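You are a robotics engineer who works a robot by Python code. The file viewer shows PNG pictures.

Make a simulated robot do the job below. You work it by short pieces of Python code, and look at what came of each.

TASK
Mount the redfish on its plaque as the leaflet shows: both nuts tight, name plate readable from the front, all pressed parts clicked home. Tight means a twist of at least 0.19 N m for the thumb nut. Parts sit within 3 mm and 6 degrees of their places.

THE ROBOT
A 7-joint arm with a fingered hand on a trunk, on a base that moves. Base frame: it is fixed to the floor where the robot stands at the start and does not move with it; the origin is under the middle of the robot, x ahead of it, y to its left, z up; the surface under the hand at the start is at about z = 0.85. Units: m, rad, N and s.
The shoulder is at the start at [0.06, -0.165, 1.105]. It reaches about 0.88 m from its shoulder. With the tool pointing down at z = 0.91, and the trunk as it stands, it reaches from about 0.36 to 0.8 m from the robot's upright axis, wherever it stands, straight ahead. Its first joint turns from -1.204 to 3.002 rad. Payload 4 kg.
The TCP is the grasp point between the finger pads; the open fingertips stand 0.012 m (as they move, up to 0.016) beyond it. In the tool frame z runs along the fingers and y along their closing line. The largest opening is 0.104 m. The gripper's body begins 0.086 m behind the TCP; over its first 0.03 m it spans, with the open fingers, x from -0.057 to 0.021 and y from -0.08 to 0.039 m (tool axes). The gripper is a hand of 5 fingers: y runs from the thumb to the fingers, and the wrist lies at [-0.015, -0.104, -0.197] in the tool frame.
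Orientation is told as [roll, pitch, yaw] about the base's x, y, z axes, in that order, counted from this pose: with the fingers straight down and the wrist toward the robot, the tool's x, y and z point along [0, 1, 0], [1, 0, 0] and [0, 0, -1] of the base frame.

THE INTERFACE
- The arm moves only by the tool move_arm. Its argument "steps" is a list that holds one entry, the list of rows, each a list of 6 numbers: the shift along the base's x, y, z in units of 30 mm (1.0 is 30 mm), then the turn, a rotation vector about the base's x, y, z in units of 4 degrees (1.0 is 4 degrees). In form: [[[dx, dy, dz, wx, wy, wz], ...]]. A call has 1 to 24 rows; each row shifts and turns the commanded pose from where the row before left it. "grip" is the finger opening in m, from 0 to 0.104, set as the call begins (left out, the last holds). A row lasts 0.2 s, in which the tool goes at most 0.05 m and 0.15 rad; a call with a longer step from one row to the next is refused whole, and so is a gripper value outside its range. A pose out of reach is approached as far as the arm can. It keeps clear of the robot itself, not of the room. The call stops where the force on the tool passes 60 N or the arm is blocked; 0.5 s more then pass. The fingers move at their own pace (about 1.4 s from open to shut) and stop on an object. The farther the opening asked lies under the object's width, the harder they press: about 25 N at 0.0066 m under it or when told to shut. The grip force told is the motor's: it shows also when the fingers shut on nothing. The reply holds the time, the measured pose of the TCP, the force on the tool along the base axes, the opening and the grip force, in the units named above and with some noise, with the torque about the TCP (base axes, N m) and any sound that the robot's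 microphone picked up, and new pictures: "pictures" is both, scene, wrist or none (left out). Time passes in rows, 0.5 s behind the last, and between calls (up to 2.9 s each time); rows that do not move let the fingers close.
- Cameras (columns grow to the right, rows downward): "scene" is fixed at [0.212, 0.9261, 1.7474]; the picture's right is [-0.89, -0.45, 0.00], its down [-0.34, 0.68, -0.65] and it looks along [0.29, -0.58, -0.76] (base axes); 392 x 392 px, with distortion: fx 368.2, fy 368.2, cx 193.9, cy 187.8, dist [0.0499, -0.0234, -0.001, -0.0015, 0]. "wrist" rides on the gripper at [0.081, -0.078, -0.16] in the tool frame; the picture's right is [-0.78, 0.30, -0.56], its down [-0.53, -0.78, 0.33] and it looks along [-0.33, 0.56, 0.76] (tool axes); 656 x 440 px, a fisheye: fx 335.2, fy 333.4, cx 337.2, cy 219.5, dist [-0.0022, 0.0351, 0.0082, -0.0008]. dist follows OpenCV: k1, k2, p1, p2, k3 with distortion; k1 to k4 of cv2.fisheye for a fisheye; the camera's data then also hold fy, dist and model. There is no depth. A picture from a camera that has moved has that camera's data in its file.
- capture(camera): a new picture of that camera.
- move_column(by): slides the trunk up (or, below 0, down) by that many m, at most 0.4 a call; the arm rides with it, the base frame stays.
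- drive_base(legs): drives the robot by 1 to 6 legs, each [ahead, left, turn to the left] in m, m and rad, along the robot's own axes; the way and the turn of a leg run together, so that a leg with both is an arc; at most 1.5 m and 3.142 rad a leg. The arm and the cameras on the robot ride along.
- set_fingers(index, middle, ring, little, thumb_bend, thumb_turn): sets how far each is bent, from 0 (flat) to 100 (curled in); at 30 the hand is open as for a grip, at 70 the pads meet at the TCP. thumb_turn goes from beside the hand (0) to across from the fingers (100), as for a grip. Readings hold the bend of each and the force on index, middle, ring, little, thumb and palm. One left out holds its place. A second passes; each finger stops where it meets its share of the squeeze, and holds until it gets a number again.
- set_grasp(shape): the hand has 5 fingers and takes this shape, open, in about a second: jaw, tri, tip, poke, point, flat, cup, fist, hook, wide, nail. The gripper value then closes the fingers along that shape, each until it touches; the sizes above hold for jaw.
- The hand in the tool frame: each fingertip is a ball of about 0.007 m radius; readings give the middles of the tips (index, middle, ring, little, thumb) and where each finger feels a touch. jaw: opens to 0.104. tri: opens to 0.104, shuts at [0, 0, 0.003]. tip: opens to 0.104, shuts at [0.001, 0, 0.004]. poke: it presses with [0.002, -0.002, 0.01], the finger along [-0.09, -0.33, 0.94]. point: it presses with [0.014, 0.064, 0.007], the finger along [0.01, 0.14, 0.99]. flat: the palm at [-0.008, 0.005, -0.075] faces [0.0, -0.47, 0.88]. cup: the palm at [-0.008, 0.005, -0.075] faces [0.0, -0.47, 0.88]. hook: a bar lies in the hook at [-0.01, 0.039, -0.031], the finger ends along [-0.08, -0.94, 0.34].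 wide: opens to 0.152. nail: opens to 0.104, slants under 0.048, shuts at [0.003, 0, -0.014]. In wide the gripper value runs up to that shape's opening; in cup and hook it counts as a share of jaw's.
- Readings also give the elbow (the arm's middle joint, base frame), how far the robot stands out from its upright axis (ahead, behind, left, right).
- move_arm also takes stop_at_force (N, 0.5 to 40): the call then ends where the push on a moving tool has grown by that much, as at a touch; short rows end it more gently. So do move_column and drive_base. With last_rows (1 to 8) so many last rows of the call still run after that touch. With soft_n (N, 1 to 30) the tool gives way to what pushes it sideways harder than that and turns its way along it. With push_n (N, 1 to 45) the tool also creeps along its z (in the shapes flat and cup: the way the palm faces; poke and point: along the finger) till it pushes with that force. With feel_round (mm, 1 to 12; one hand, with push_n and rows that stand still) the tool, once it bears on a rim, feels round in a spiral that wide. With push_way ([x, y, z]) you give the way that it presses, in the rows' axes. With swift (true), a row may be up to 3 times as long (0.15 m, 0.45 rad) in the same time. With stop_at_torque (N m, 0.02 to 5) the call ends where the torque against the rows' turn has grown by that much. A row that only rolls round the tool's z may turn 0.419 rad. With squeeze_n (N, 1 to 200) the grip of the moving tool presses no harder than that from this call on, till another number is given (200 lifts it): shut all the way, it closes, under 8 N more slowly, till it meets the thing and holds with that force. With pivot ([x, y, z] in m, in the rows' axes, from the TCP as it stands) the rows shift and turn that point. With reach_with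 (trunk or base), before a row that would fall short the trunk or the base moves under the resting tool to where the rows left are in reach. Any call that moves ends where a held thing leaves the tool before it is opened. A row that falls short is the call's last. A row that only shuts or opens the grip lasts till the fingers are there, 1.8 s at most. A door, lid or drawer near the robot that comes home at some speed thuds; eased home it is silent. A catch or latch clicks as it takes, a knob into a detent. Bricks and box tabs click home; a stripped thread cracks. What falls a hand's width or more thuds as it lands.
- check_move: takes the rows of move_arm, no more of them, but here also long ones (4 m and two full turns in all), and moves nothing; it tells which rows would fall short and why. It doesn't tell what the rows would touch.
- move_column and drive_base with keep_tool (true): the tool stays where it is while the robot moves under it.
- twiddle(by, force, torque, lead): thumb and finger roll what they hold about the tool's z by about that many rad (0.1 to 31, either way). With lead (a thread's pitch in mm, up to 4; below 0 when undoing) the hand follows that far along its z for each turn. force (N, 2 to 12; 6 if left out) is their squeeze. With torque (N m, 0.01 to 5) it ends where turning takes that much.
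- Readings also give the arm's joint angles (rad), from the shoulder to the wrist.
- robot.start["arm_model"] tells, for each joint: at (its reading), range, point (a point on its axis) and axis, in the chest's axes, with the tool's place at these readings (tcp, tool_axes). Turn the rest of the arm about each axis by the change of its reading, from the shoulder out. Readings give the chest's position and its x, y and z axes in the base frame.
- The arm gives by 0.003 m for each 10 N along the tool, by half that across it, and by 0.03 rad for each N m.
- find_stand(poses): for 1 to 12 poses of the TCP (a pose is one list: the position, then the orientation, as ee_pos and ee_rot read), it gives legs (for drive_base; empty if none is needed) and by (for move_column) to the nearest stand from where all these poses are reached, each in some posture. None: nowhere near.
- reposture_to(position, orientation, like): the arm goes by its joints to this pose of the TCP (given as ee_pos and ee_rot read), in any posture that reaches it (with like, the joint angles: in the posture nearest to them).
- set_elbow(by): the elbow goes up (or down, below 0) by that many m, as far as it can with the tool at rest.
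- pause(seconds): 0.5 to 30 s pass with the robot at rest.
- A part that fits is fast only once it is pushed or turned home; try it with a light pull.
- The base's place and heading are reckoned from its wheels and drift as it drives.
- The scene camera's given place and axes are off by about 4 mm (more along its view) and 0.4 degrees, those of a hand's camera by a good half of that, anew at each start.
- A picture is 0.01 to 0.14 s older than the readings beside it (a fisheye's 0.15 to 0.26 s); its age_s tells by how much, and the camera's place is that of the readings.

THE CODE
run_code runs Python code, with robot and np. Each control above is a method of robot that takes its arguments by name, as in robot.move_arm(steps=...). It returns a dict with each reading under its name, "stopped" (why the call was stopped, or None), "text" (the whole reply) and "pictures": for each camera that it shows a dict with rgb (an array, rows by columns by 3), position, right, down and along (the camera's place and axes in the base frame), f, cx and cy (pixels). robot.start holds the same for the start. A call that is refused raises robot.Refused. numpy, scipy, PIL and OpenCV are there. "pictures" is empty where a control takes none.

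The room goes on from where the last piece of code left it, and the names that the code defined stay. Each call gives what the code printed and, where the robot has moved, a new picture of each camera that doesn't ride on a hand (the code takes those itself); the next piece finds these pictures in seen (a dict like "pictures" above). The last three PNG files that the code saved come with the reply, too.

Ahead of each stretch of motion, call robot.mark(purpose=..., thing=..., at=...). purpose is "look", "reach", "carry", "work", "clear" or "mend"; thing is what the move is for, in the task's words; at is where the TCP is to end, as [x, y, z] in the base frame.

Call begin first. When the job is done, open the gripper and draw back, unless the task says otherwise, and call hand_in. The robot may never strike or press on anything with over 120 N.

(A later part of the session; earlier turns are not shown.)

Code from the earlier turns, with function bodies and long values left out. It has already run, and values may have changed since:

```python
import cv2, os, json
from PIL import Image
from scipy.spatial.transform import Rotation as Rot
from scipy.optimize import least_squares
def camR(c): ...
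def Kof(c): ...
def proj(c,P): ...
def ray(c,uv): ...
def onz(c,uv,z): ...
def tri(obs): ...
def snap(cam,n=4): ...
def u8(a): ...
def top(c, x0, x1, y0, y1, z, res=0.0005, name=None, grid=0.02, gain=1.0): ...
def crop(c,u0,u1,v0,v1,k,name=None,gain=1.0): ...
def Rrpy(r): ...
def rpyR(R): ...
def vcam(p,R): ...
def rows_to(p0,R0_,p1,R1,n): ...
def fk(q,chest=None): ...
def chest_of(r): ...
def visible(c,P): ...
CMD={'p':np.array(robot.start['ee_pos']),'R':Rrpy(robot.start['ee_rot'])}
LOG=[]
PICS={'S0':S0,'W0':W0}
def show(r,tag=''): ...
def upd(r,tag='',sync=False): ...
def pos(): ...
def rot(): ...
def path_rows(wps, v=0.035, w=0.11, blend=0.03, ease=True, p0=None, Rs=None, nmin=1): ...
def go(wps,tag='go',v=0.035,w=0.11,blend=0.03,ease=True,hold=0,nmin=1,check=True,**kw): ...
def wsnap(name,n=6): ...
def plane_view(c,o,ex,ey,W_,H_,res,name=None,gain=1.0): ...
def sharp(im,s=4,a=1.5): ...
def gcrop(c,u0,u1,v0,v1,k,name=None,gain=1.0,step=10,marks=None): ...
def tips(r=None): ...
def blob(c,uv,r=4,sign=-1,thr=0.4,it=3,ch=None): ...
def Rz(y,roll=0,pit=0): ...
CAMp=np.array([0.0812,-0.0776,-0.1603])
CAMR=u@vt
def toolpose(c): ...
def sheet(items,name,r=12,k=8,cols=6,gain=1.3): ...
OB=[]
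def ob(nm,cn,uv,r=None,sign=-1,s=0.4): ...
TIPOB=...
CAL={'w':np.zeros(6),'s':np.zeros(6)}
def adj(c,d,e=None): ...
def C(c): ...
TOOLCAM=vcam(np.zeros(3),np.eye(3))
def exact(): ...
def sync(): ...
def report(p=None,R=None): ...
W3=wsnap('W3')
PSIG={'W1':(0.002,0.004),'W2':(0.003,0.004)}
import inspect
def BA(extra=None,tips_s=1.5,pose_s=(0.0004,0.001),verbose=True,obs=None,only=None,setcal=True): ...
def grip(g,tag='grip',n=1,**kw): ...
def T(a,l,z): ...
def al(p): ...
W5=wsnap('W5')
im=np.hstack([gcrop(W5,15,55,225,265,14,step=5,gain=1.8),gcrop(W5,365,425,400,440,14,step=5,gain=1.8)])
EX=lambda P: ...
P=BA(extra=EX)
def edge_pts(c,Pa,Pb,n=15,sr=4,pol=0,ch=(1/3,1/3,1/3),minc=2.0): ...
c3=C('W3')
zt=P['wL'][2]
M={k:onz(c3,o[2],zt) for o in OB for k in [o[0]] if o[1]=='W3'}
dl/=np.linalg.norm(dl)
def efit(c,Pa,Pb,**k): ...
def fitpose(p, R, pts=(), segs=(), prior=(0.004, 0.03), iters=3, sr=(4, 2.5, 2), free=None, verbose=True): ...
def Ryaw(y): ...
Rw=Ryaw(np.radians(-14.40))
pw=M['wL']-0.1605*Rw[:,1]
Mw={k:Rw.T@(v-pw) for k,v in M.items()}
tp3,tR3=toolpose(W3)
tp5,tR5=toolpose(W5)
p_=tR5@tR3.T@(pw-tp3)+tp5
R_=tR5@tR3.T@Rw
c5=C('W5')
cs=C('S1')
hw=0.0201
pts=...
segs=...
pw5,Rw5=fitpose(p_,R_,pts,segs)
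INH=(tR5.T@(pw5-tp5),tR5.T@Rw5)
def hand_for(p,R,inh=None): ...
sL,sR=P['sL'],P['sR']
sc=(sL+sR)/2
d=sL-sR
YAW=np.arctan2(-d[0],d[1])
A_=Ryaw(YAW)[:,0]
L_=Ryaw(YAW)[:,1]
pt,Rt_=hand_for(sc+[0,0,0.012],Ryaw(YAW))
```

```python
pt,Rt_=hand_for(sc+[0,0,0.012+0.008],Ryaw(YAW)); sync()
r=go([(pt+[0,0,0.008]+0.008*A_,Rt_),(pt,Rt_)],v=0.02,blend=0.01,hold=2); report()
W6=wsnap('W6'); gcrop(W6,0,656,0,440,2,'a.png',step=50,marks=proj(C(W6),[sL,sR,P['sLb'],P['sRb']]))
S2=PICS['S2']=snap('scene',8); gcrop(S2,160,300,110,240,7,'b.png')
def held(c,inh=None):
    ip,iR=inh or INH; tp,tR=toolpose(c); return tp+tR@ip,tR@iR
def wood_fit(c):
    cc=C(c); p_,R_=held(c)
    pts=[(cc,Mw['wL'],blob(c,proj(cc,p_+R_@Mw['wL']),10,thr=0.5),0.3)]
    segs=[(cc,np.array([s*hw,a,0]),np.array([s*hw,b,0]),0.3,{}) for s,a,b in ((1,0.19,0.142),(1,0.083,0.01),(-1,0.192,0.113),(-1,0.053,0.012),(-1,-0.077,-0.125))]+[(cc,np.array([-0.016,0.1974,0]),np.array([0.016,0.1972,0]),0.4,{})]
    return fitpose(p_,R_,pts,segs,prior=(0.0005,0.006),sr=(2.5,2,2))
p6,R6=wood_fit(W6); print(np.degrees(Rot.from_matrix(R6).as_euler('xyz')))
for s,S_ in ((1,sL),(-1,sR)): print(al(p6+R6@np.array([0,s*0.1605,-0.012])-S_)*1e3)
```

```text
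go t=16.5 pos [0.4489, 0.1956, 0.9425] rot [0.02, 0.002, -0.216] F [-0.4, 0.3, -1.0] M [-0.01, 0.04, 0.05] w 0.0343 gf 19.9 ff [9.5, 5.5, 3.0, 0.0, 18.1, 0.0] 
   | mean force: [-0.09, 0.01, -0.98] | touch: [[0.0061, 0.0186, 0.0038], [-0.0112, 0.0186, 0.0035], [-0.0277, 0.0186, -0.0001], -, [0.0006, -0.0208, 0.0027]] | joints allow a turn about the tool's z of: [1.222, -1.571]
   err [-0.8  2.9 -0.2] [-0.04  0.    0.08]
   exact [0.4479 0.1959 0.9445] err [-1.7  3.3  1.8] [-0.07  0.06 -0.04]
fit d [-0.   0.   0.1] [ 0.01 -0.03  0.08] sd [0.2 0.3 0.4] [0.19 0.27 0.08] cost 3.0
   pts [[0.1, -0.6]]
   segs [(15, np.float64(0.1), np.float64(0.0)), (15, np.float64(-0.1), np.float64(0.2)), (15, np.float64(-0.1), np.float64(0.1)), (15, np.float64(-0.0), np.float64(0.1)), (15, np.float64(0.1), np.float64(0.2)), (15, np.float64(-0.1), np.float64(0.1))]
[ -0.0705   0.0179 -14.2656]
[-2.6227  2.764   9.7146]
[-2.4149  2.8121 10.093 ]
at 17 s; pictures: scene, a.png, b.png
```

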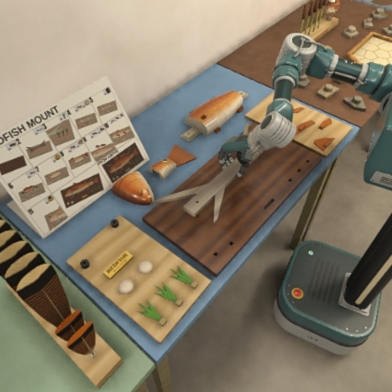

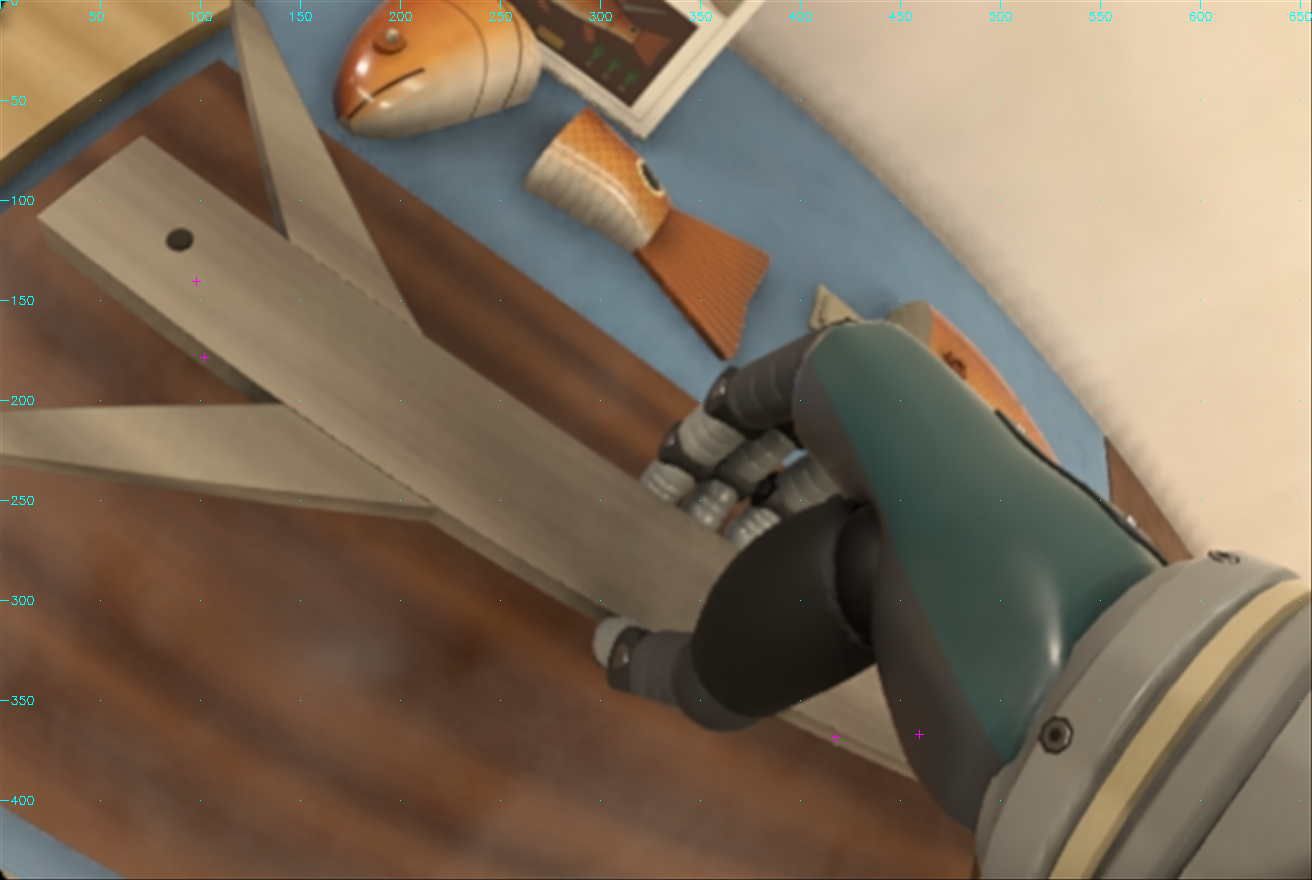

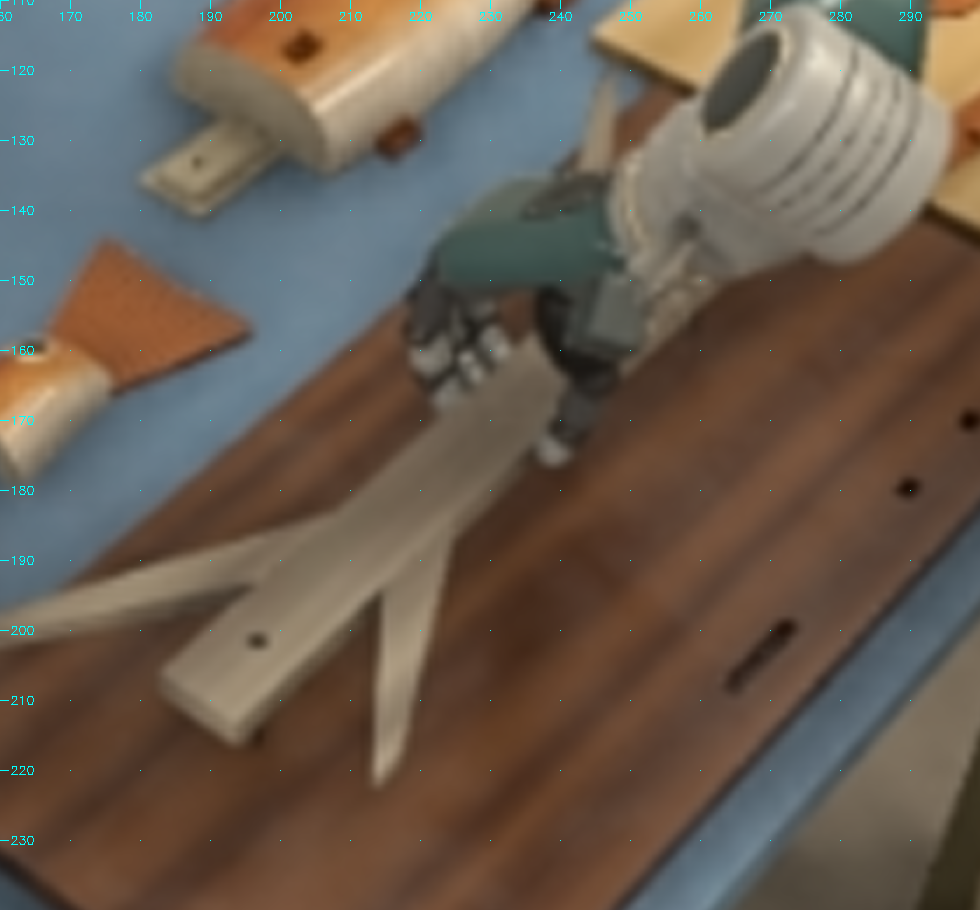

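```python
cs=C('S2'); print(proj(cs,p6+R6@Mw['wL']),blob(S2,(196.7,201.4),2.5))
tp,tR=toolpose(W6); INH=(tR.T@(p6-tp),tR.T@R6)
sync(); pt,Rt_=hand_for(sc+[0,0,0.012+0.003],Ryaw(YAW))
r=go([(pt,Rt_)],nmin=2,hold=1); report()
a,b=exact(); 
for s,S_ in ((1,sL),(-1,sR)): print(al(a+b@(INH[0]+INH[1]@np.array([0,s*0.1605,-0.012]))-S_)*1e3)
```

```text
[196.3736 201.7781] [196.7732 201.5607]
go t=17.3 pos [0.4526, 0.1913, 0.9374] rot [0.02, 0.002, -0.216] F [-0.1, 0.3, -1.3] M [-0.02, 0.04, 0.01] w 0.0343 gf 20.1 ff [9.6, 5.4, 3.0, 0.0, 18.1, 0.0] 
   | touch: [[0.005, 0.0187, 0.0036], [-0.011, 0.019, 0.0042], [-0.0276, 0.0182, 0.0007], -, [-0.0003, -0.0206, 0.0035]] | joints allow a turn about the tool's z of: [1.396, -1.571]
   err [ 2.9 -1.3 -0.2] [-0.03 -0.02  0.15]
   exact [0.4516 0.1913 0.9364] err [ 1.9 -1.3 -1.1] [-0.11  0.03  0.13]
[ 1.8239 -0.8342  1.5749]
[ 2.5536 -0.7849  2.2014]
at 17 s; pictures: scene
```

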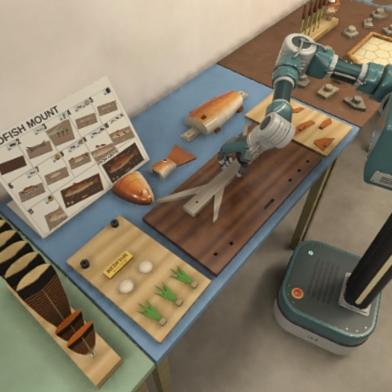

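```python
for t,x in LOG: print(t,x['chest position'],x['robot x, y, heading'],x['joint angles'],(fk(x['joint angles'],chest_of(x))[0]-x['ee_pos']).round(4))
sync(); pt,Rt_=hand_for(sc+[0,0,0.012+0.001],Ryaw(YAW))
r=go([(pt,Rt_)],hold=1); report()
def woodrel():
    a,b=exact()
    for s,S_ in ((1,sL),(-1,sR)): print('  hole-stud',(al(a+b@(INH[0]+INH[1]@np.array([0,s*0.1605,-0.012]))-S_)*1e3).round(1))
woodrel()
```

```text
go [0.0041, -0.0003, 1.1041] [-0.0033, -0.0017, -0.005] [1.695, -0.087, -1.459, 0.99, -2.295, 1.038, -2.075] [-0.0023  0.002   0.0016]
go [0.0034, -0.0021, 1.1031] [-0.0033, -0.0017, -0.005] [1.607, 0.496, -1.52, 1.042, -2.063, 1.199, -2.274] [-0.0032  0.0028  0.0011]
go [0.0034, -0.0022, 1.1031] [-0.0033, -0.0017, -0.005] [1.492, 0.501, -1.555, 1.012, -2.115, 1.07, -2.243] [-0.0023  0.0021  0.0009]
grip [0.0035, -0.0022, 1.1031] [-0.0033, -0.0017, -0.005] [1.492, 0.501, -1.553, 1.014, -2.115, 1.07, -2.243] [-0.0025  0.0031  0.0013]
go [0.0039, 0.0003, 1.1073] [-0.0033, -0.0017, -0.005] [1.731, -0.01, -1.552, 1.616, -2.039, 1.756, -1.328] [-0.0019  0.0026  0.0008]
go [0.0036, -0.0006, 1.1031] [-0.0033, -0.0017, -0.005] [1.756, -0.086, -1.614, 1.719, -1.991, 1.745, -1.154] [-0.002   0.0018  0.0006]
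go [0.0036, -0.0007, 1.1031] [-0.0033, -0.0017, -0.005] [1.747, -0.073, -1.628, 1.726, -2.004, 1.733, -1.152] [-0.0017  0.0017 -0.0008]
go t=17.9 pos [0.4503, 0.1933, 0.9357] rot [0.018, 0.002, -0.215] F [0.8, 0.0, -0.7] M [0.0, 0.01, 0.01] w 0.0343 gf 19.9 ff [9.6, 5.5, 3.0, 0.1, 18.1, 0.1] 
   | touch: [[0.0058, 0.0194, 0.0041], [-0.011, 0.0186, 0.0038], [-0.0276, 0.0185, 0.0002], -, [0.0003, -0.0211, 0.0031]] | joints allow a turn about the tool's z of: [1.396, -1.571]
   err [0.6 0.7 0.1] [-0.14  0.    0.21]
   exact [0.4496 0.194  0.9341] err [-0.1  1.4 -1.4] [-0.08  0.    0.08]
  hole-stud [-0.7  1.3 -0.7]
  hole-stud [-0.2  1.4 -0.2]
at 18 s; pictures: scene
```

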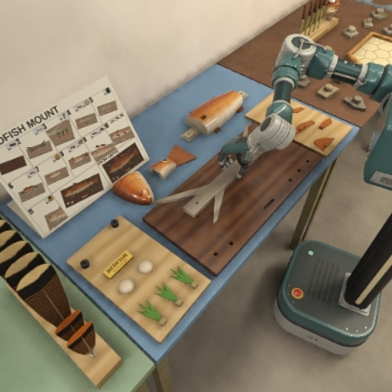

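```python
W7=wsnap('W7')
def gray(c): return u8(c['rgb'].astype(np.float32).mean(2)*1.3)
def track(ca,cb,uv,z,win=15):
    uv=np.array(uv,np.float32).reshape(-1,2); X=np.array([onz(ca,u,zz) for u,zz in zip(uv,np.broadcast_to(z,len(uv)))]); pr=proj(cb,X).astype(np.float32)
    nx,stt,_=cv2.calcOpticalFlowPyrLK(gray(ca),gray(cb),uv,pr.copy(),winSize=(win,win),maxLevel=0,flags=cv2.OPTFLOW_USE_INITIAL_FLOW,criteria=(3,50,0.001))
    return X,pr,nx
uv=[(109,30),(195,19),(324,87),(321,68),(363,179),(384,129),(293,54),(411,143),(172,61),(477,182),(316,53)]
X,pr,nx=track(C('W6'),C('W7'),uv,[0.87,0.885,0.875,0.853,0.86,0.86,0.86,0.858,0.86,0.9,0.865])
print(np.c_[pr-uv,nx-uv].round(2))
s=least_squares(lambda e:np.r_[(proj(adj(W7,CAL['w'],e),X)-nx).ravel()/0.15,e[3:]/0.002],np.zeros(6),x_scale=1e-3,loss='soft_l1'); print(s.x*1e3,s.cost)
gcrop(W7,50,130,80,160,10,'a.png',gain=1.5,marks=proj(C(W7),[sL]))
```

```text
[[-1.86 -8.12 -2.11 -6.29]
 [ 0.52 -7.65 -0.45 -5.88]
 [ 3.22 -5.31  1.62 -4.66]
 [ 2.76 -4.89  1.45 -4.47]
 [ 4.27 -3.43  2.9  -1.72]
 [ 3.99 -3.76  2.98 -2.92]
 [ 2.37 -5.5   1.02 -4.6 ]
 [ 4.2  -3.21  2.42 -2.7 ]
 [-0.33 -7.11 -1.05 -5.71]
 [ 5.27 -2.45  2.63  0.67]
 [ 2.73 -5.21  1.43 -4.43]]
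[ 0.7235  0.2453  3.8265 -2.0497  4.4519 -0.7358] 39.86159115996504
at 18 s; pictures: a.png
```

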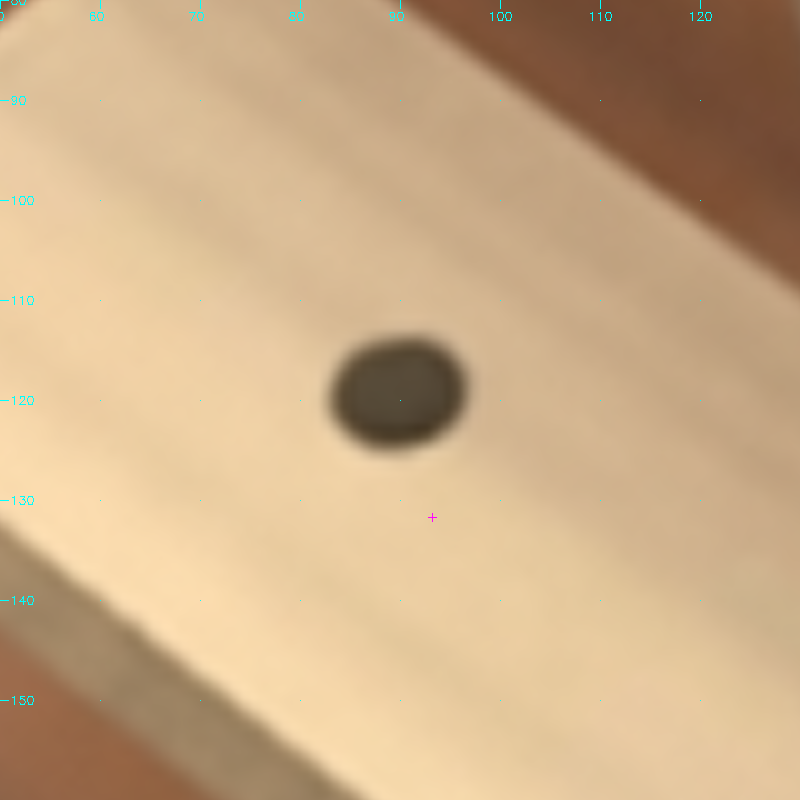

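```python
print(W7['position'],W7['age_s'])
r=upd(robot.pause(seconds=0.5),'pause'); report(); woodrel(); print(r['joint angles'],r['chest position'])
W8=wsnap('W8')
X,pr,nx=track(C('W7'),C('W8'),uv,[0.87,0.885,0.875,0.853,0.86,0.86,0.86,0.858,0.86,0.9,0.865]); print(np.c_[pr-uv,nx-uv].round(2)[:6])
X,pr,nx=track(C('W6'),C('W8'),uv,[0.87,0.885,0.875,0.853,0.86,0.86,0.86,0.858,0.86,0.9,0.865]); print(np.c_[pr-uv,nx-uv].round(2)[:6])
```

```text
[0.391  0.287  1.0961] 0.175
pause t=18.4 pos [0.4503, 0.1932, 0.9357] rot [0.02, 0.0, -0.216] F [-0.2, 0.4, -2.0] M [-0.02, 0.05, 0.02] w 0.0343 gf 20.4 ff [9.6, 5.5, 3.0, 0.0, 18.1, 0.1] 
   | mean force: [-0.13, 0.2, -0.96] | touch: [[0.0049, 0.0185, 0.0036], [-0.0112, 0.0185, 0.0041], [-0.0288, 0.018, 0.0], -, [-0.0002, -0.0203, 0.003]]
   exact [0.4495 0.1939 0.9341] err [-0.1  1.3 -1.5] [-0.05  0.02  0.08]
  hole-stud [-0.7  1.2 -0.6]
  hole-stud [-0.2  1.3 -0.4]
[1.745, -0.082, -1.628, 1.723, -2.004, 1.735, -1.147] [0.0035, -0.0006, 1.1031]
[[-0.04 -0.04  0.77  0.13]
 [-0.05 -0.08  0.68 -0.17]
 [ 0.   -0.13  0.45 -0.34]
 [ 0.01 -0.12  0.56  0.17]
 [ 0.03 -0.13  0.63 -0.22]
 [ 0.04 -0.13 -0.37 -0.39]]
[[-1.9  -8.16 -1.62 -6.27]
 [ 0.47 -7.73  0.25 -5.99]
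 [ 3.22 -5.43  2.28 -4.67]
 [ 2.78 -5.    1.91 -4.1 ]
 [ 4.3  -3.55  3.81 -1.81]
 [ 4.04 -3.89  2.56 -3.32]]
at 18 s; pictures: scene
```

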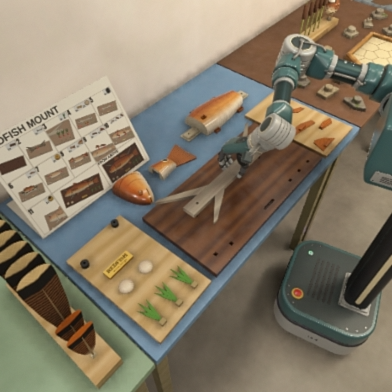

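```python
def eecam(c):
    c2=dict(c); R=camR(c)@CAMR.T; c2['position']=np.array(c['ee'][0])+R@(CAMp+np.array([0.0003,-0.001,0])); return c2
for nm in ('W5','W6','W7','W8'):
    for lab,c in (('cam',C(nm)),('ee ',C(eecam(PICS[nm])))):
        o=[]
        for a,b,z in (((0.5295,0.50),(0.5295,0.53),0.869),((0.5295,0.36),(0.5295,0.44),0.869),((0.5295,0.26),(0.5295,0.32),0.869)):
            try:
                e=edge_pts(c,T(a[0]-0.015,a[1],z),T(b[0]-0.015,b[1],z),sr=8); o.append(np.median(al(onz(c,e,z))[:,0]))
            except Exception as ex_: o.append(np.nan)
        e=edge_pts(c,T(0.47,0.56,0.869),T(0.505,0.56,0.869),sr=8); o.append(np.median(al(onz(c,e,0.869))[:,1]))
        sp=onz(c,blob(c,proj(c,P['spot']),13,thr=0.6),P['spot'][2])
        print(nm,lab,np.array(o),sp,c['position'])
top(C('W8'),0.5,0.72,0.1,0.52,0.869,res=0.0003,name='a.png');
```

```text
numpy/_core/fromnumeric.py:3860: RuntimeWarning: Mean of empty slice.
  return _methods._mean(a, axis=axis, dtype=dtype,
numpy/_core/_methods.py:144: RuntimeWarning: invalid value encountered in scalar divide
  ret = ret.dtype.type(ret / rcount)
W5 cam [0.5149    nan 0.5079 0.5617] [0.6847 0.1947 0.8758] [0.4488 0.264  1.1328]
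W5 ee  [0.5147    nan 0.5134 0.5613] [0.6843 0.195  0.8758] [0.449  0.264  1.1322]
W6 cam [0.5141 0.5091 0.5087 0.5694] [0.6849 0.1943 0.8758] [0.3894 0.2866 1.1078]
W6 ee  [0.5144 0.5075 0.507  0.5679] [0.6825 0.1952 0.8758] [0.3895 0.2868 1.1059]
W7 cam [0.5122 0.5072 0.507  0.5677] [0.6823 0.196  0.8758] [0.3909 0.2847 1.0974]
W7 ee  [0.5133 0.5085 0.5082 0.5688] [0.6842 0.1951 0.8758] [0.3907 0.2845 1.099 ]
W8 cam [0.5123 0.5078 0.5076 0.5672] [0.6829 0.1954 0.8758] [0.3909 0.2845 1.0974]
W8 ee  [0.5134 0.5092 0.509  0.5684] [0.685  0.1945 0.8758] [0.3908 0.2843 1.0991]
at 18 s; pictures: a.png
```

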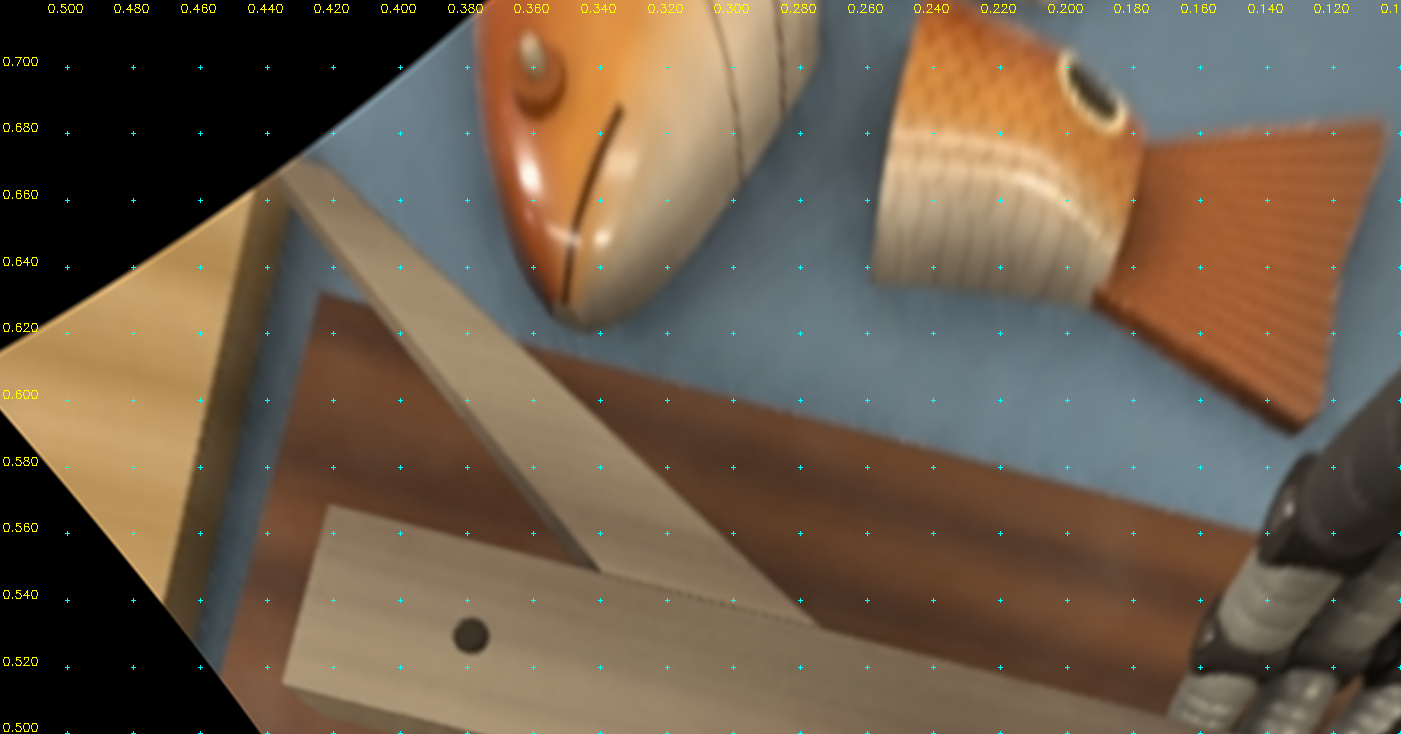

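```python
def rel(rows_m,tag='rel',**kw):
    # rows given in metres / radians, base axes
    rows=[[float(x) for x in np.r_[np.array(r[:3])/0.03,(np.array(r[3:]) if len(r)>3 else np.zeros(3))/np.radians(4)]] for r in rows_m]
    r=robot.move_arm(steps=[rows],**kw)
    for w in rows_m:
        CMD['p']=CMD['p']+np.array(w[:3]); 
        if len(w)>3: CMD['R']=Rot.from_rotvec(w[3:]).as_matrix()@CMD['R']
    upd(r,tag)
    if r['stopped'] or 'push_n' in kw or 'soft_n' in kw: CMD['p']=pos(); CMD['R']=exact()[1]
    return r
sync()
r=rel([0.0004*A_-0.0009*L_]+[(0,0,-0.003)]*4,stop_at_force=2); woodrel()
W9=wsnap('W9'); gcrop(W9,0,656,0,440,2,'a.png',step=50,marks=proj(C(W9),[sL]))
```

```text
rel t=19.6 pos [0.4503, 0.1918, 0.9342] rot [0.016, 0.004, -0.217] F [-0.1, 0.2, -2.2] M [-0.03, 0.02, -0.01] w 0.0343 gf 20.2 ff [10.0, 5.6, 2.8, 0.0, 18.0, 0.0] STOP:stopped in row 3: the force on the tool changed by as much as was asked; the commanded pose now lies on the row's line, as far along as the tool got
   | touch: [[0.0041, 0.0188, 0.0038], [-0.0109, 0.0186, 0.0043], [-0.0284, 0.0182, -0.0005], -, [0.0, -0.0215, 0.0033]] | joints allow a turn about the tool's z of: [1.396, -1.571] | stopped in row 3: the force on the tool changed by as much as was asked; the commanded pose now lies on the row's line, as far along as the tool got
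  hole-stud [-0.6  0.7 -1.3]
  hole-stud [-0.1  0.8 -0.7]
at 20 s; pictures: scene, a.png
```

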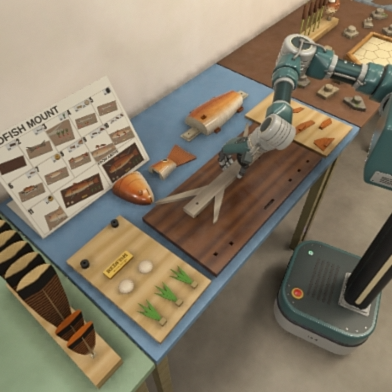

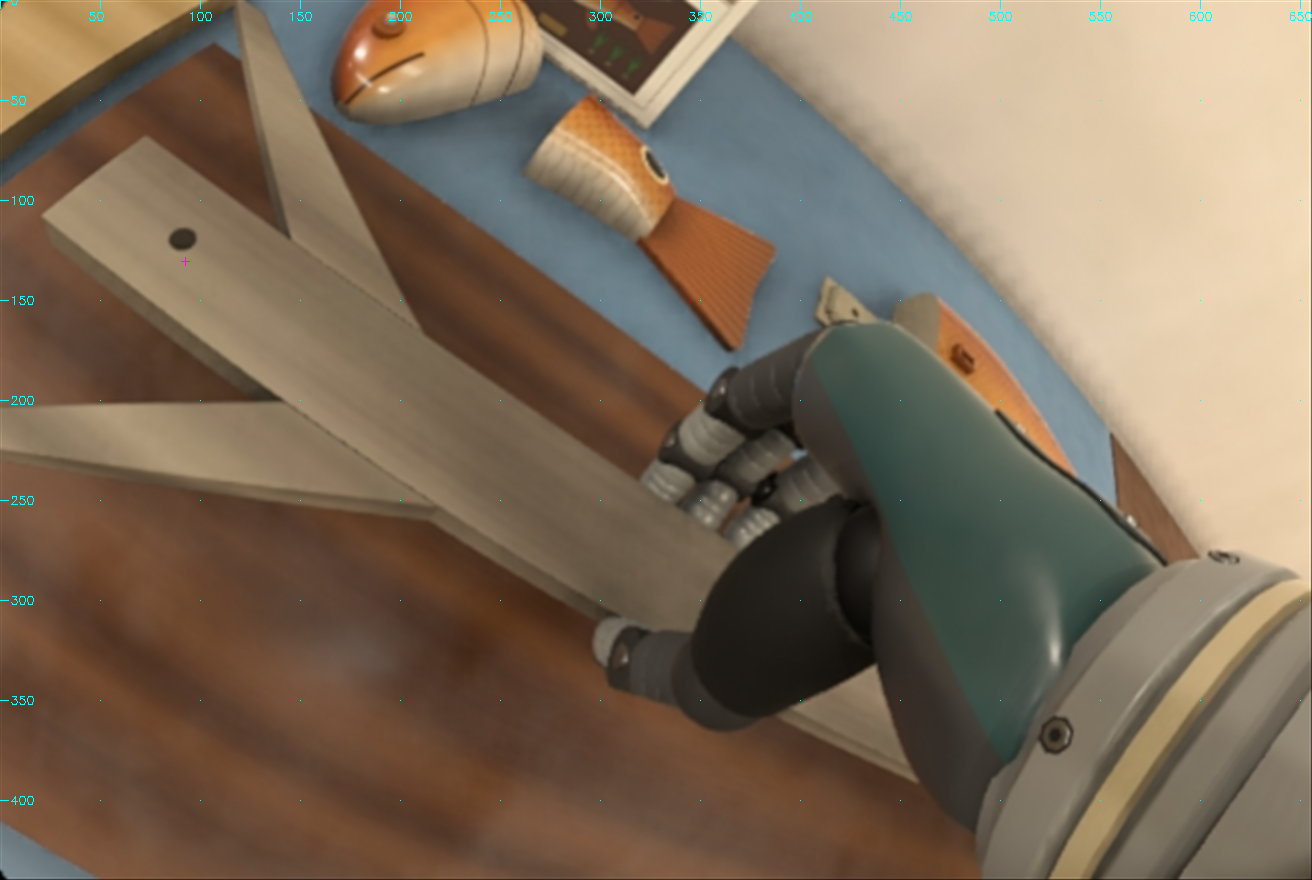

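```python
S3=PICS['S3']=snap('scene',16)
for k in ('W5','W6','W7','W8','W9','W3','W0'): PSIG[k]=np.array([0.0004,0.0004,0.0012,0.0008,0.0008,0.0008])
PSIG['W1']=np.array([.002]*3+[.004]*3); PSIG['W2']=np.array([.003]*3+[.004]*3)
src=inspect.getsource(BA) if False else None
_rep=np.repeat
def sig6(s): s=np.array(s,float); return s if len(s)==6 else np.repeat(s,3)
def BA(extra=None,tips_s=1.5,pose_s=(0.0004,0.0004,0.0012,0.0008,0.0008,0.0008),verbose=True,obs=None,only=None,setcal=True):
    obs=obs or OB
    names=sorted({o[0] for o in obs}); cams=sorted({o[1] for o in obs if PICS[o[1]]['model']=='fisheye'})
    X0=[]
    for n in names:
        oo=[(C(o[1]),o[2]) for o in obs if o[0]==n]
        try: X0.append(tri(oo)[0] if len(oo)>1 else onz(oo[0][0],oo[0][1],0.88))
        except Exception: X0.append(onz(oo[0][0],oo[0][1],0.88))
        if not 0.8<X0[-1][2]<1.2: X0[-1]=onz(oo[0][0],oo[0][1],0.88)
    x0=np.r_[CAL['w'],CAL['s'],np.zeros(6*len(cams)),np.ravel(X0)]; nc=12+6*len(cams)
    sg=np.array([sig6(PSIG.get(cn,pose_s)) for cn in cams])
    def cam(x,cn):
        if cn in cams: i=12+6*cams.index(cn); return adj(PICS[cn],x[:6],x[i:i+6])
        return adj(PICS[cn],x[6:12])
    allc=sorted({o[1] for o in obs})
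    def f(x,det=False):
        P=dict(zip(names,x[nc:].reshape(-1,3))); r=[]; D=[]
        for cn in allc:
            oo=[o for o in obs if o[1]==cn]; e=proj(cam(x,cn),np.array([P[o[0]] for o in oo]))-np.array([o[2] for o in oo])
            r+=list((e/np.array([o[3] for o in oo])[:,None]).ravel())
            if det: D+=[(o[0],cn,k.round(1).tolist()) for o,k in zip(oo,e)]
        tc=adj(TOOLCAM,x[:6]); e=proj(tc,np.array([t[0] for t in TIPOB]))-np.array([t[1] for t in TIPOB]); r+=list(e.ravel()/tips_s); D.append(('tips',e.round(1).tolist()))
        r+=list(x[:3]/0.0018)+list(x[3:6]/0.0035)+list(x[6:9]/np.array([0.004,0.004,0.007]))+list(x[9:12]/0.006)
        r+=list((x[12:nc].reshape(-1,6)/sg).ravel())
        r+=[(P[n][2]-0.88)/0.3 for n in names]
        if extra: r+=list(extra(P))
        return (P,D) if det else np.array(r)
    s=least_squares(f,x0,x_scale=0.001,loss='soft_l1',f_scale=2); P,D=f(s.x,True)
    cov=np.linalg.pinv(s.jac.T@s.jac); sd=np.sqrt(np.diag(cov))
    if setcal: CAL['w']=s.x[:6]; CAL['s']=s.x[6:12]
    BA.cam={cn:cam(s.x,cn) for cn in allc}; BA.rel=lambda a,b:np.sqrt(np.diag((lambda i,j:cov[i:i+3,i:i+3]+cov[j:j+3,j:j+3]-cov[i:i+3,j:j+3]-cov[j:j+3,i:i+3])(nc+3*names.index(a),nc+3*names.index(b))))
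    if verbose:
        print('wrist mm/mrad',(s.x[:6]*1e3).round(1),'sd',(sd[:6]*1e3).round(1)); print('scene',(s.x[6:12]*1e3).round(1),'sd',(sd[6:12]*1e3).round(1)); print('cost',round(s.cost,1),len(s.fun)-len(s.x))
        for i,cn in enumerate(cams): print('  ',cn,(s.x[12+6*i:18+6*i]*1e3).round(1))
        print([d for d in D if d[0]=='tips' or np.abs(d[2]).max()>0.8])
        for i,n in enumerate(names):
            if only is None or n in only: print(n,P[n],(sd[nc+3*i:nc+3*i+3]*1e3).round(1))
    return P
it=[('pc','S0',(142.3,217.7)),('pc','W5',(47,78)),('pc','W6',(109.5,29.5)),('pc','W9',(107,21)),('pc','W1',(9.5,297.5)),('lf','W6',(321,69.5)),('lf','W9',(323,64)),
('spot','W6',(324.5,87)),('spot','W9',(327,82)),('bL','W9',(427.5,156.5)),('tf','W0',(163.5,124.5)),('tf','W5',(348,159.5)),('tf','W6',(384.5,129.5)),('tf','W9',(387.5,124.5)),('tf','S0',(175,144)),
('h9','W9',(91.3,119.5)),('h9','S3',(196.3,203)),('h6','W6',(89.7,119.7)),('h6','S2',(196.8,201.6)),('h5','W5',(89.7,119.4)),('h5','S1',(182,181.5))]
sheet(it,'a.png',cols=7)
```

```text
at 20 s; pictures: a.png
```

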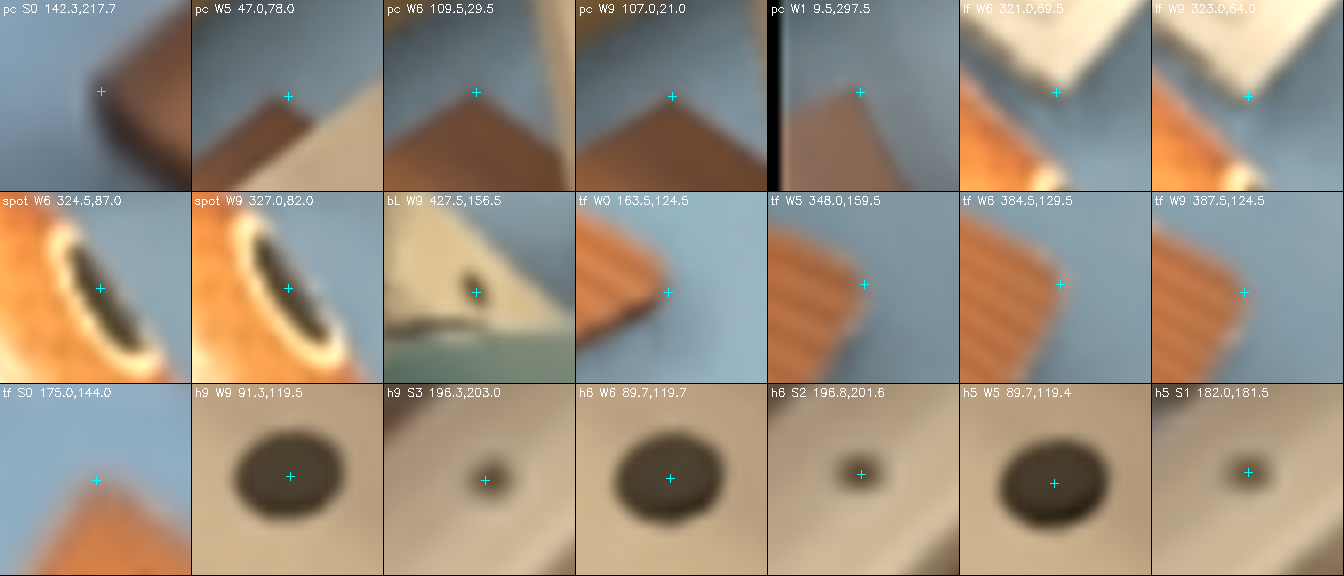

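```python
for a in [('pc','S0',(142.3,217.2)),('pc','W5',(46.3,77.3)),('pc','W6',(109.3,29.2)),('pc','W9',(107,20.7)),('pc','W1',(9.3,296)),('lf','W6',(321,69.7)),('lf','W9',(323,64)),('spot','W6',(324.7,87.2)),('spot','W9',(327.2,82.2)),('tf','W0',(163.7,123.3)),('tf','W5',(348.3,158.5)),('tf','W6',(385,128.5)),('tf','W9',(388,123.3)),('tf','S0',(175.3,143.5))]: ob(*a,s=0.7)
ob('bL','W9',(427.3,156.3));ob('h9','W9',(91.2,119.4),s=0.2);ob('h9','S3',(196.6,203),2.5,s=0.2);ob('h6','W6',(89.6,119.7),s=0.2);ob('h6','S2',(196.8,201.6),2.5,s=0.2);ob('h5','W5',(89.7,119.4),s=0.2);ob('h5','S1',(182,181.5),2.5,s=0.2)
EX2=lambda P:EX(P)+[(P['h9'][2]-0.012-P['sL'][2]-0.0005)/0.0008,(P['pc'][2]-P['sLb'][2])/0.0005]
P=BA(extra=EX2,only=['sL','sR','sLb','pc','h9','h6','h5','wL'])
for a,b in (('wL','wR'),('sL','sR')): d=P[a]-P[b]; print(np.linalg.norm(d),np.degrees(np.arctan2(-d[0],d[1])))
print('hole-stud',al(P['h9']-P['sL'])*1e3,BA.rel('h9','sL')*1e3)
c9=BA.cam['W9']; p_,R_=held(W9)
segs=[(c9,np.array([s*hw,a,0]),np.array([s*hw,b,0]),0.3,{}) for s,a,b in ((1,0.19,0.142),(1,0.083,0.01),(-1,0.192,0.113),(-1,0.053,0.012),(-1,-0.077,-0.125))]+[(c9,np.array([-0.016,0.1974,0]),np.array([0.016,0.1972,0]),0.4,{})]
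p9,R9=fitpose(p_,R_,[(c9,Mw['wL'],np.array((91.2,119.4)),0.2),(C('S3'),Mw['wL'],blob(S3,(196.6,203),2.5),0.3)],segs,prior=(0.001,0.001,0.001,0.004,0.01,0.01))
print(np.degrees(Rot.from_matrix(R9).as_euler('xyz')))
for s,S_ in ((1,P['sL']),(-1,P['sR'])): print(al(p9+R9@np.array([0,s*0.1605,-0.012])-S_)*1e3)
for a,b in (((0.5085,0.50),(0.5085,0.555)),((0.5085,0.25),(0.5085,0.46))):
    e=edge_pts(c9,T(*a,P['pc'][2]),T(*b,P['pc'][2]),sr=4); print(al(onz(c9,e,P['pc'][2]))[::2,:2].T)
```

```text
wrist mm/mrad [ 2.6  0.6 -0.1 -0.7  0.5  3.4] sd [0.7 0.7 1.2 1.9 1.8 1.8]
scene [-1.  -1.1 -1.8 -7.1  0.7  2.8] sd [2.7 2.8 3.6 2.3 2.4 3. ]
cost 14.7 118
   W0 [-0.2 -0.1 -0.6 -0.2  0.3  0.1]
   W1 [ 1.   0.6  0.3  0.2 -1.5 -0.8]
   W2 [-1.1 -1.6 -1.8  2.  -0.2 -0.2]
   W3 [ 0.1  0.2  0.7  0.1 -0.1  0.1]
   W5 [ 0.1  0.2 -0.1  0.3 -0.2  0.2]
   W6 [ 0.1 -0.1 -0.3 -0.1 -0.  -0.1]
   W9 [-0.2 -0.2  0.3 -0.2  0.1 -0.5]
[('pc', 'S0', [-1.0, -0.2]), ('tips', [[0.6, 0.9], [0.3, -1.1], [0.4, 0.1]])]
h5 [0.549  0.3263 0.9691] [1.  1.  1.4]
h6 [0.4889 0.3541 0.9431] [1.  1.  1.4]
h9 [0.4907 0.3509 0.9326] [1.  1.  1.3]
pc [0.6351 0.4255 0.8692] [1.3 1.2 1.3]
sL [0.4914 0.3517 0.9204] [1.  1.1 1.2]
sLb [0.4914 0.3516 0.8693] [1.  1.  1.2]
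sR [0.4119 0.0405 0.9205] [0.9 1.  1.2]
wL [ 0.804  -0.0261  0.862 ] [0.9 0.9 0.8]
0.321213526720592 -14.494591217042903
0.32119394715992133 -14.331842953844067
hole-stud [-0.4588 -0.9753 12.1368] [0.6561 0.6056 0.6652]
fit d [-0.3 -0.5  0.5] [-0.08  0.14 -0.41] sd [0.3 0.3 0.7] [0.18 0.41 0.09] cost 3.5
   pts [[0.1, -0.1], [-0.2, 0.1]]
   segs [(15, np.float64(0.2), np.float64(0.0)), (15, np.float64(-0.2), np.float64(0.3)), (15, np.float64(-0.1), np.float64(0.1)), (15, np.float64(-0.1), np.float64(0.1)), (15, np.float64(0.2), np.float64(0.1)), (15, np.float64(-0.0), np.float64(0.1))]
[ -0.2245   0.0932 -14.6186]
[-0.0089 -0.5637 -0.6861]
[-1.613  -0.3624  0.5412]
[[0.5047 0.5091 0.507  0.5095]
 [0.4989 0.508  0.5466 0.5554]]
[[0.5072 0.5088 0.509  0.5091 0.5092 0.5093 0.5093 0.5093]
 [0.2503 0.28   0.3099 0.34   0.37   0.4001 0.4301 0.4602]]
at 20 s; pictures: none, as the robot has not moved
```

```python
sL,sR=P['sL'],P['sR']; sc=(sL+sR)/2; YAW=np.radians(-14.37); A_=Ryaw(YAW)[:,0]; L_=Ryaw(YAW)[:,1]
tp,tR=toolpose(W9); INH=(tR.T@(p9-tp),tR.T@R9)
r=rel([np.r_[0.0008*A_+0.0006*L_,0,0,np.radians(0.22)]],tag='nudge'); woodrel()
r=rel([(0,0,0)]*3,tag='feel',push_n=4,feel_round=3,push_way=[0,0,-1]); woodrel()
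W10=wsnap('W10'); gcrop(W10,0,656,0,440,2,'a.png',step=50,marks=proj(C(W10),[sL]))
S4=PICS['S4']=snap('scene',8); gcrop(S4,160,300,110,240,7,'b.png')
```

```text
nudge t=20.0 pos [0.4514, 0.1927, 0.934] rot [0.018, 0.002, -0.216] F [0.2, 0.3, -1.8] M [-0.01, 0.02, 0.04] w 0.0343 gf 19.9 ff [9.7, 5.4, 3.1, 0.0, 18.1, 0.0] 
   | touch: [[0.0049, 0.0189, 0.0042], [-0.0108, 0.0193, 0.0032], [-0.0283, 0.0186, -0.0004], -, [-0.0006, -0.0205, 0.0034]] | joints allow a turn about the tool's z of: [1.396, -1.571]
  hole-stud [ 0.6 -1.7  0.1]
  hole-stud [-1.6 -1.5  0.8]
feel t=40.4 pos [0.4523, 0.194, 0.9084] rot [0.017, 0.003, -0.217] F [-2.1, -2.8, 2.1] M [0.03, 0.05, 0.06] w 0.033 gf 19.9 ff [9.5, 5.3, 2.8, 0.0, 19.9, 0.0] 
   | mean force: [0.33, -0.37, 1.25] | touch: [[0.0052, 0.0197, 0.0038], [-0.0117, 0.019, 0.0047], [-0.0263, 0.0184, 0.0006], -, [0.0002, -0.0212, 0.003]] | joints allow a turn about the tool's z of: [1.396, -1.571] | the tool went since the first touch: [0.0, 0.0, -0.001]
  hole-stud [  0.9   0.1 -26.2]
  hole-stud [ -0.4   0.3 -24.6]
at 40 s; pictures: scene, a.png, b.png
```

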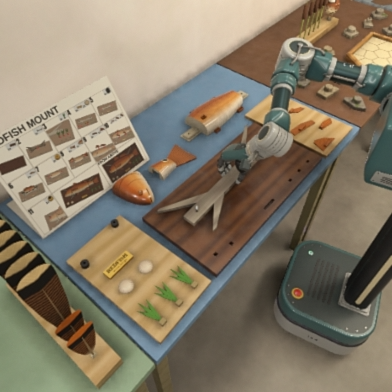

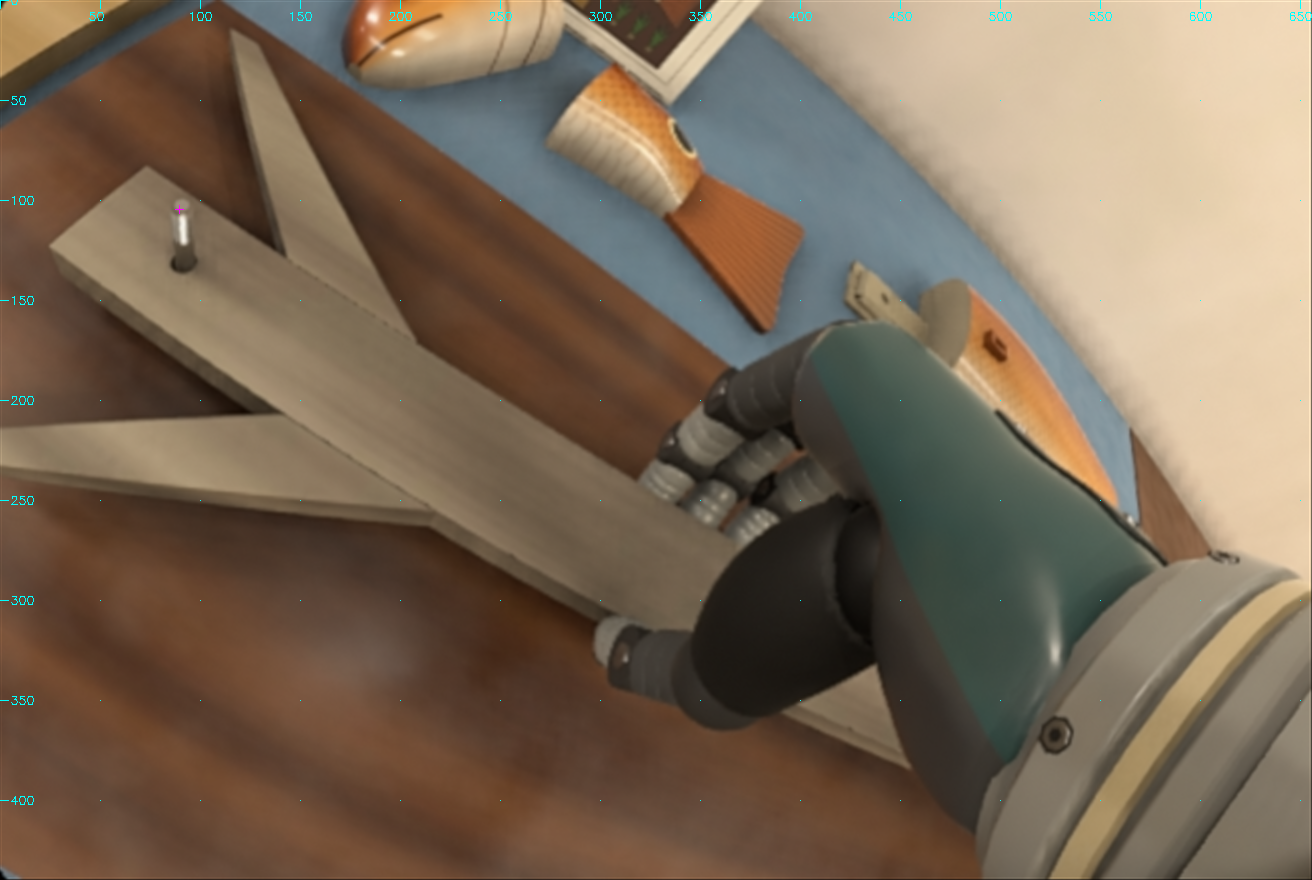

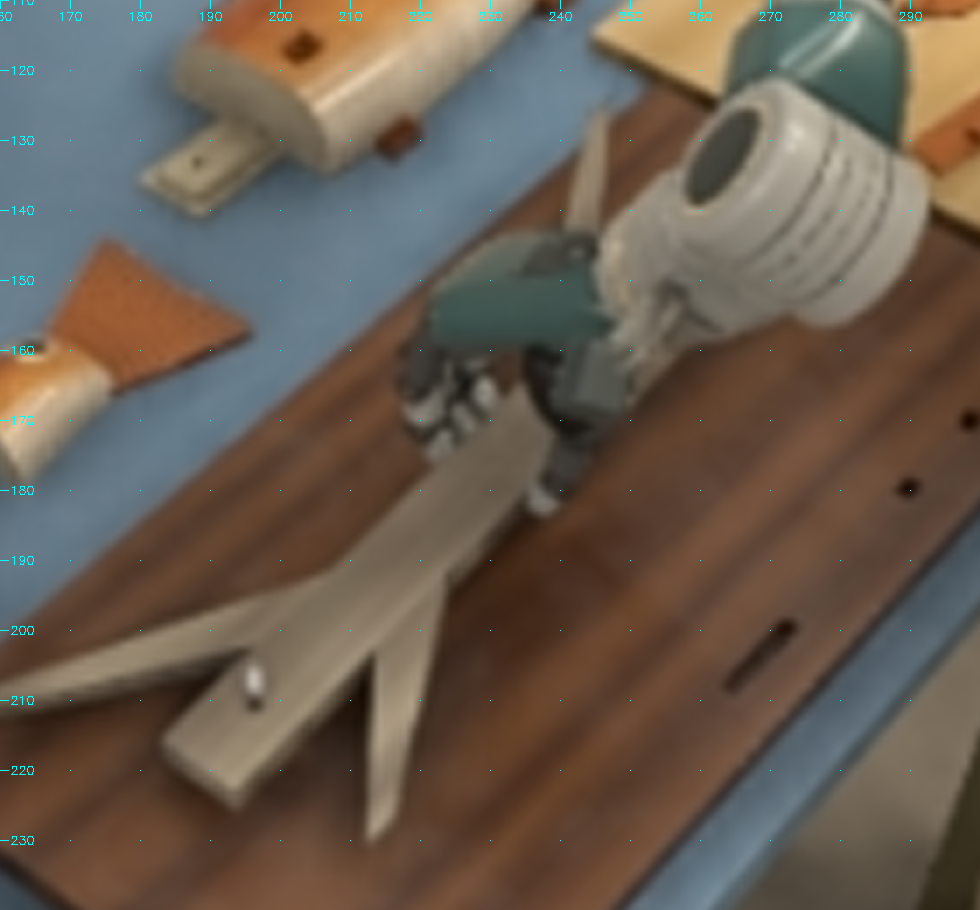

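```python
def wood_fit(c,uvh,S=None,uvs=None,prior=(0.001,0.001,0.0015,0.05,0.03,0.02)):
    cc=C(c); p_,R_=held(c)
    pts=[(cc,Mw[k],np.array(v),0.6) for k,v in uvh.items()]+([(C(S),Mw['wL'],np.array(uvs),0.4)] if S else [])
    p_,R_=fitpose(p_,R_,pts,[],prior=prior,iters=1,verbose=False)
    segs=[(cc,np.array([s*hw,a,0]),np.array([s*hw,b,0]),0.3,{}) for s,a,b in ((1,0.19,0.175),(1,0.083,0.01),(-1,0.192,0.113),(-1,0.053,0.012),(-1,-0.077,-0.125))]+[(cc,np.array([-0.016,0.1974,0]),np.array([0.016,0.1972,0]),0.4,{})]
    return fitpose(p_,R_,pts,segs,prior=prior,sr=(3,2,2))
p10,R10=wood_fit(W10,dict(wL=(92,130.5),wc1=(25,123),wc2=(73.5,82.5),k3=(143,129)),'S4',(196.3,210))
print(np.degrees(Rot.from_matrix(Ryaw(-YAW)@R10).as_euler('xyz')))
for s,S_ in ((1,sL),(-1,sR)): print(al(p10+R10@np.array([0,s*0.1605,-0.006])-S_)*1e3)
gcrop(W10,60,130,80,150,12,'a.png',gain=1.5,marks=proj(C(W10),[sL,p10+R10@Mw['wL']]));
```

```text
fit d [ 0.3 -0.   0.7] [0.08 0.97 0.1 ] sd [0.4 0.4 1. ] [0.28 0.56 0.14] cost 5.3
   pts [[-0.1, 0.6], [-0.6, -0.4], [-0.4, 0.5], [0.1, -0.6], [0.1, 0.7]]
   segs [(15, np.float64(0.2), np.float64(0.0)), (14, np.float64(-0.1), np.float64(0.1)), (15, np.float64(-0.0), np.float64(0.1)), (15, np.float64(0.0), np.float64(0.2)), (11, np.float64(0.0), np.float64(0.2)), (15, np.float64(-0.2), np.float64(0.0))]
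[-4.0349  0.794   0.092 ]
[ -0.0909  -0.6977 -30.2333]
[ 0.5222  0.2927 -7.679 ]
at 40 s; pictures: a.png
```

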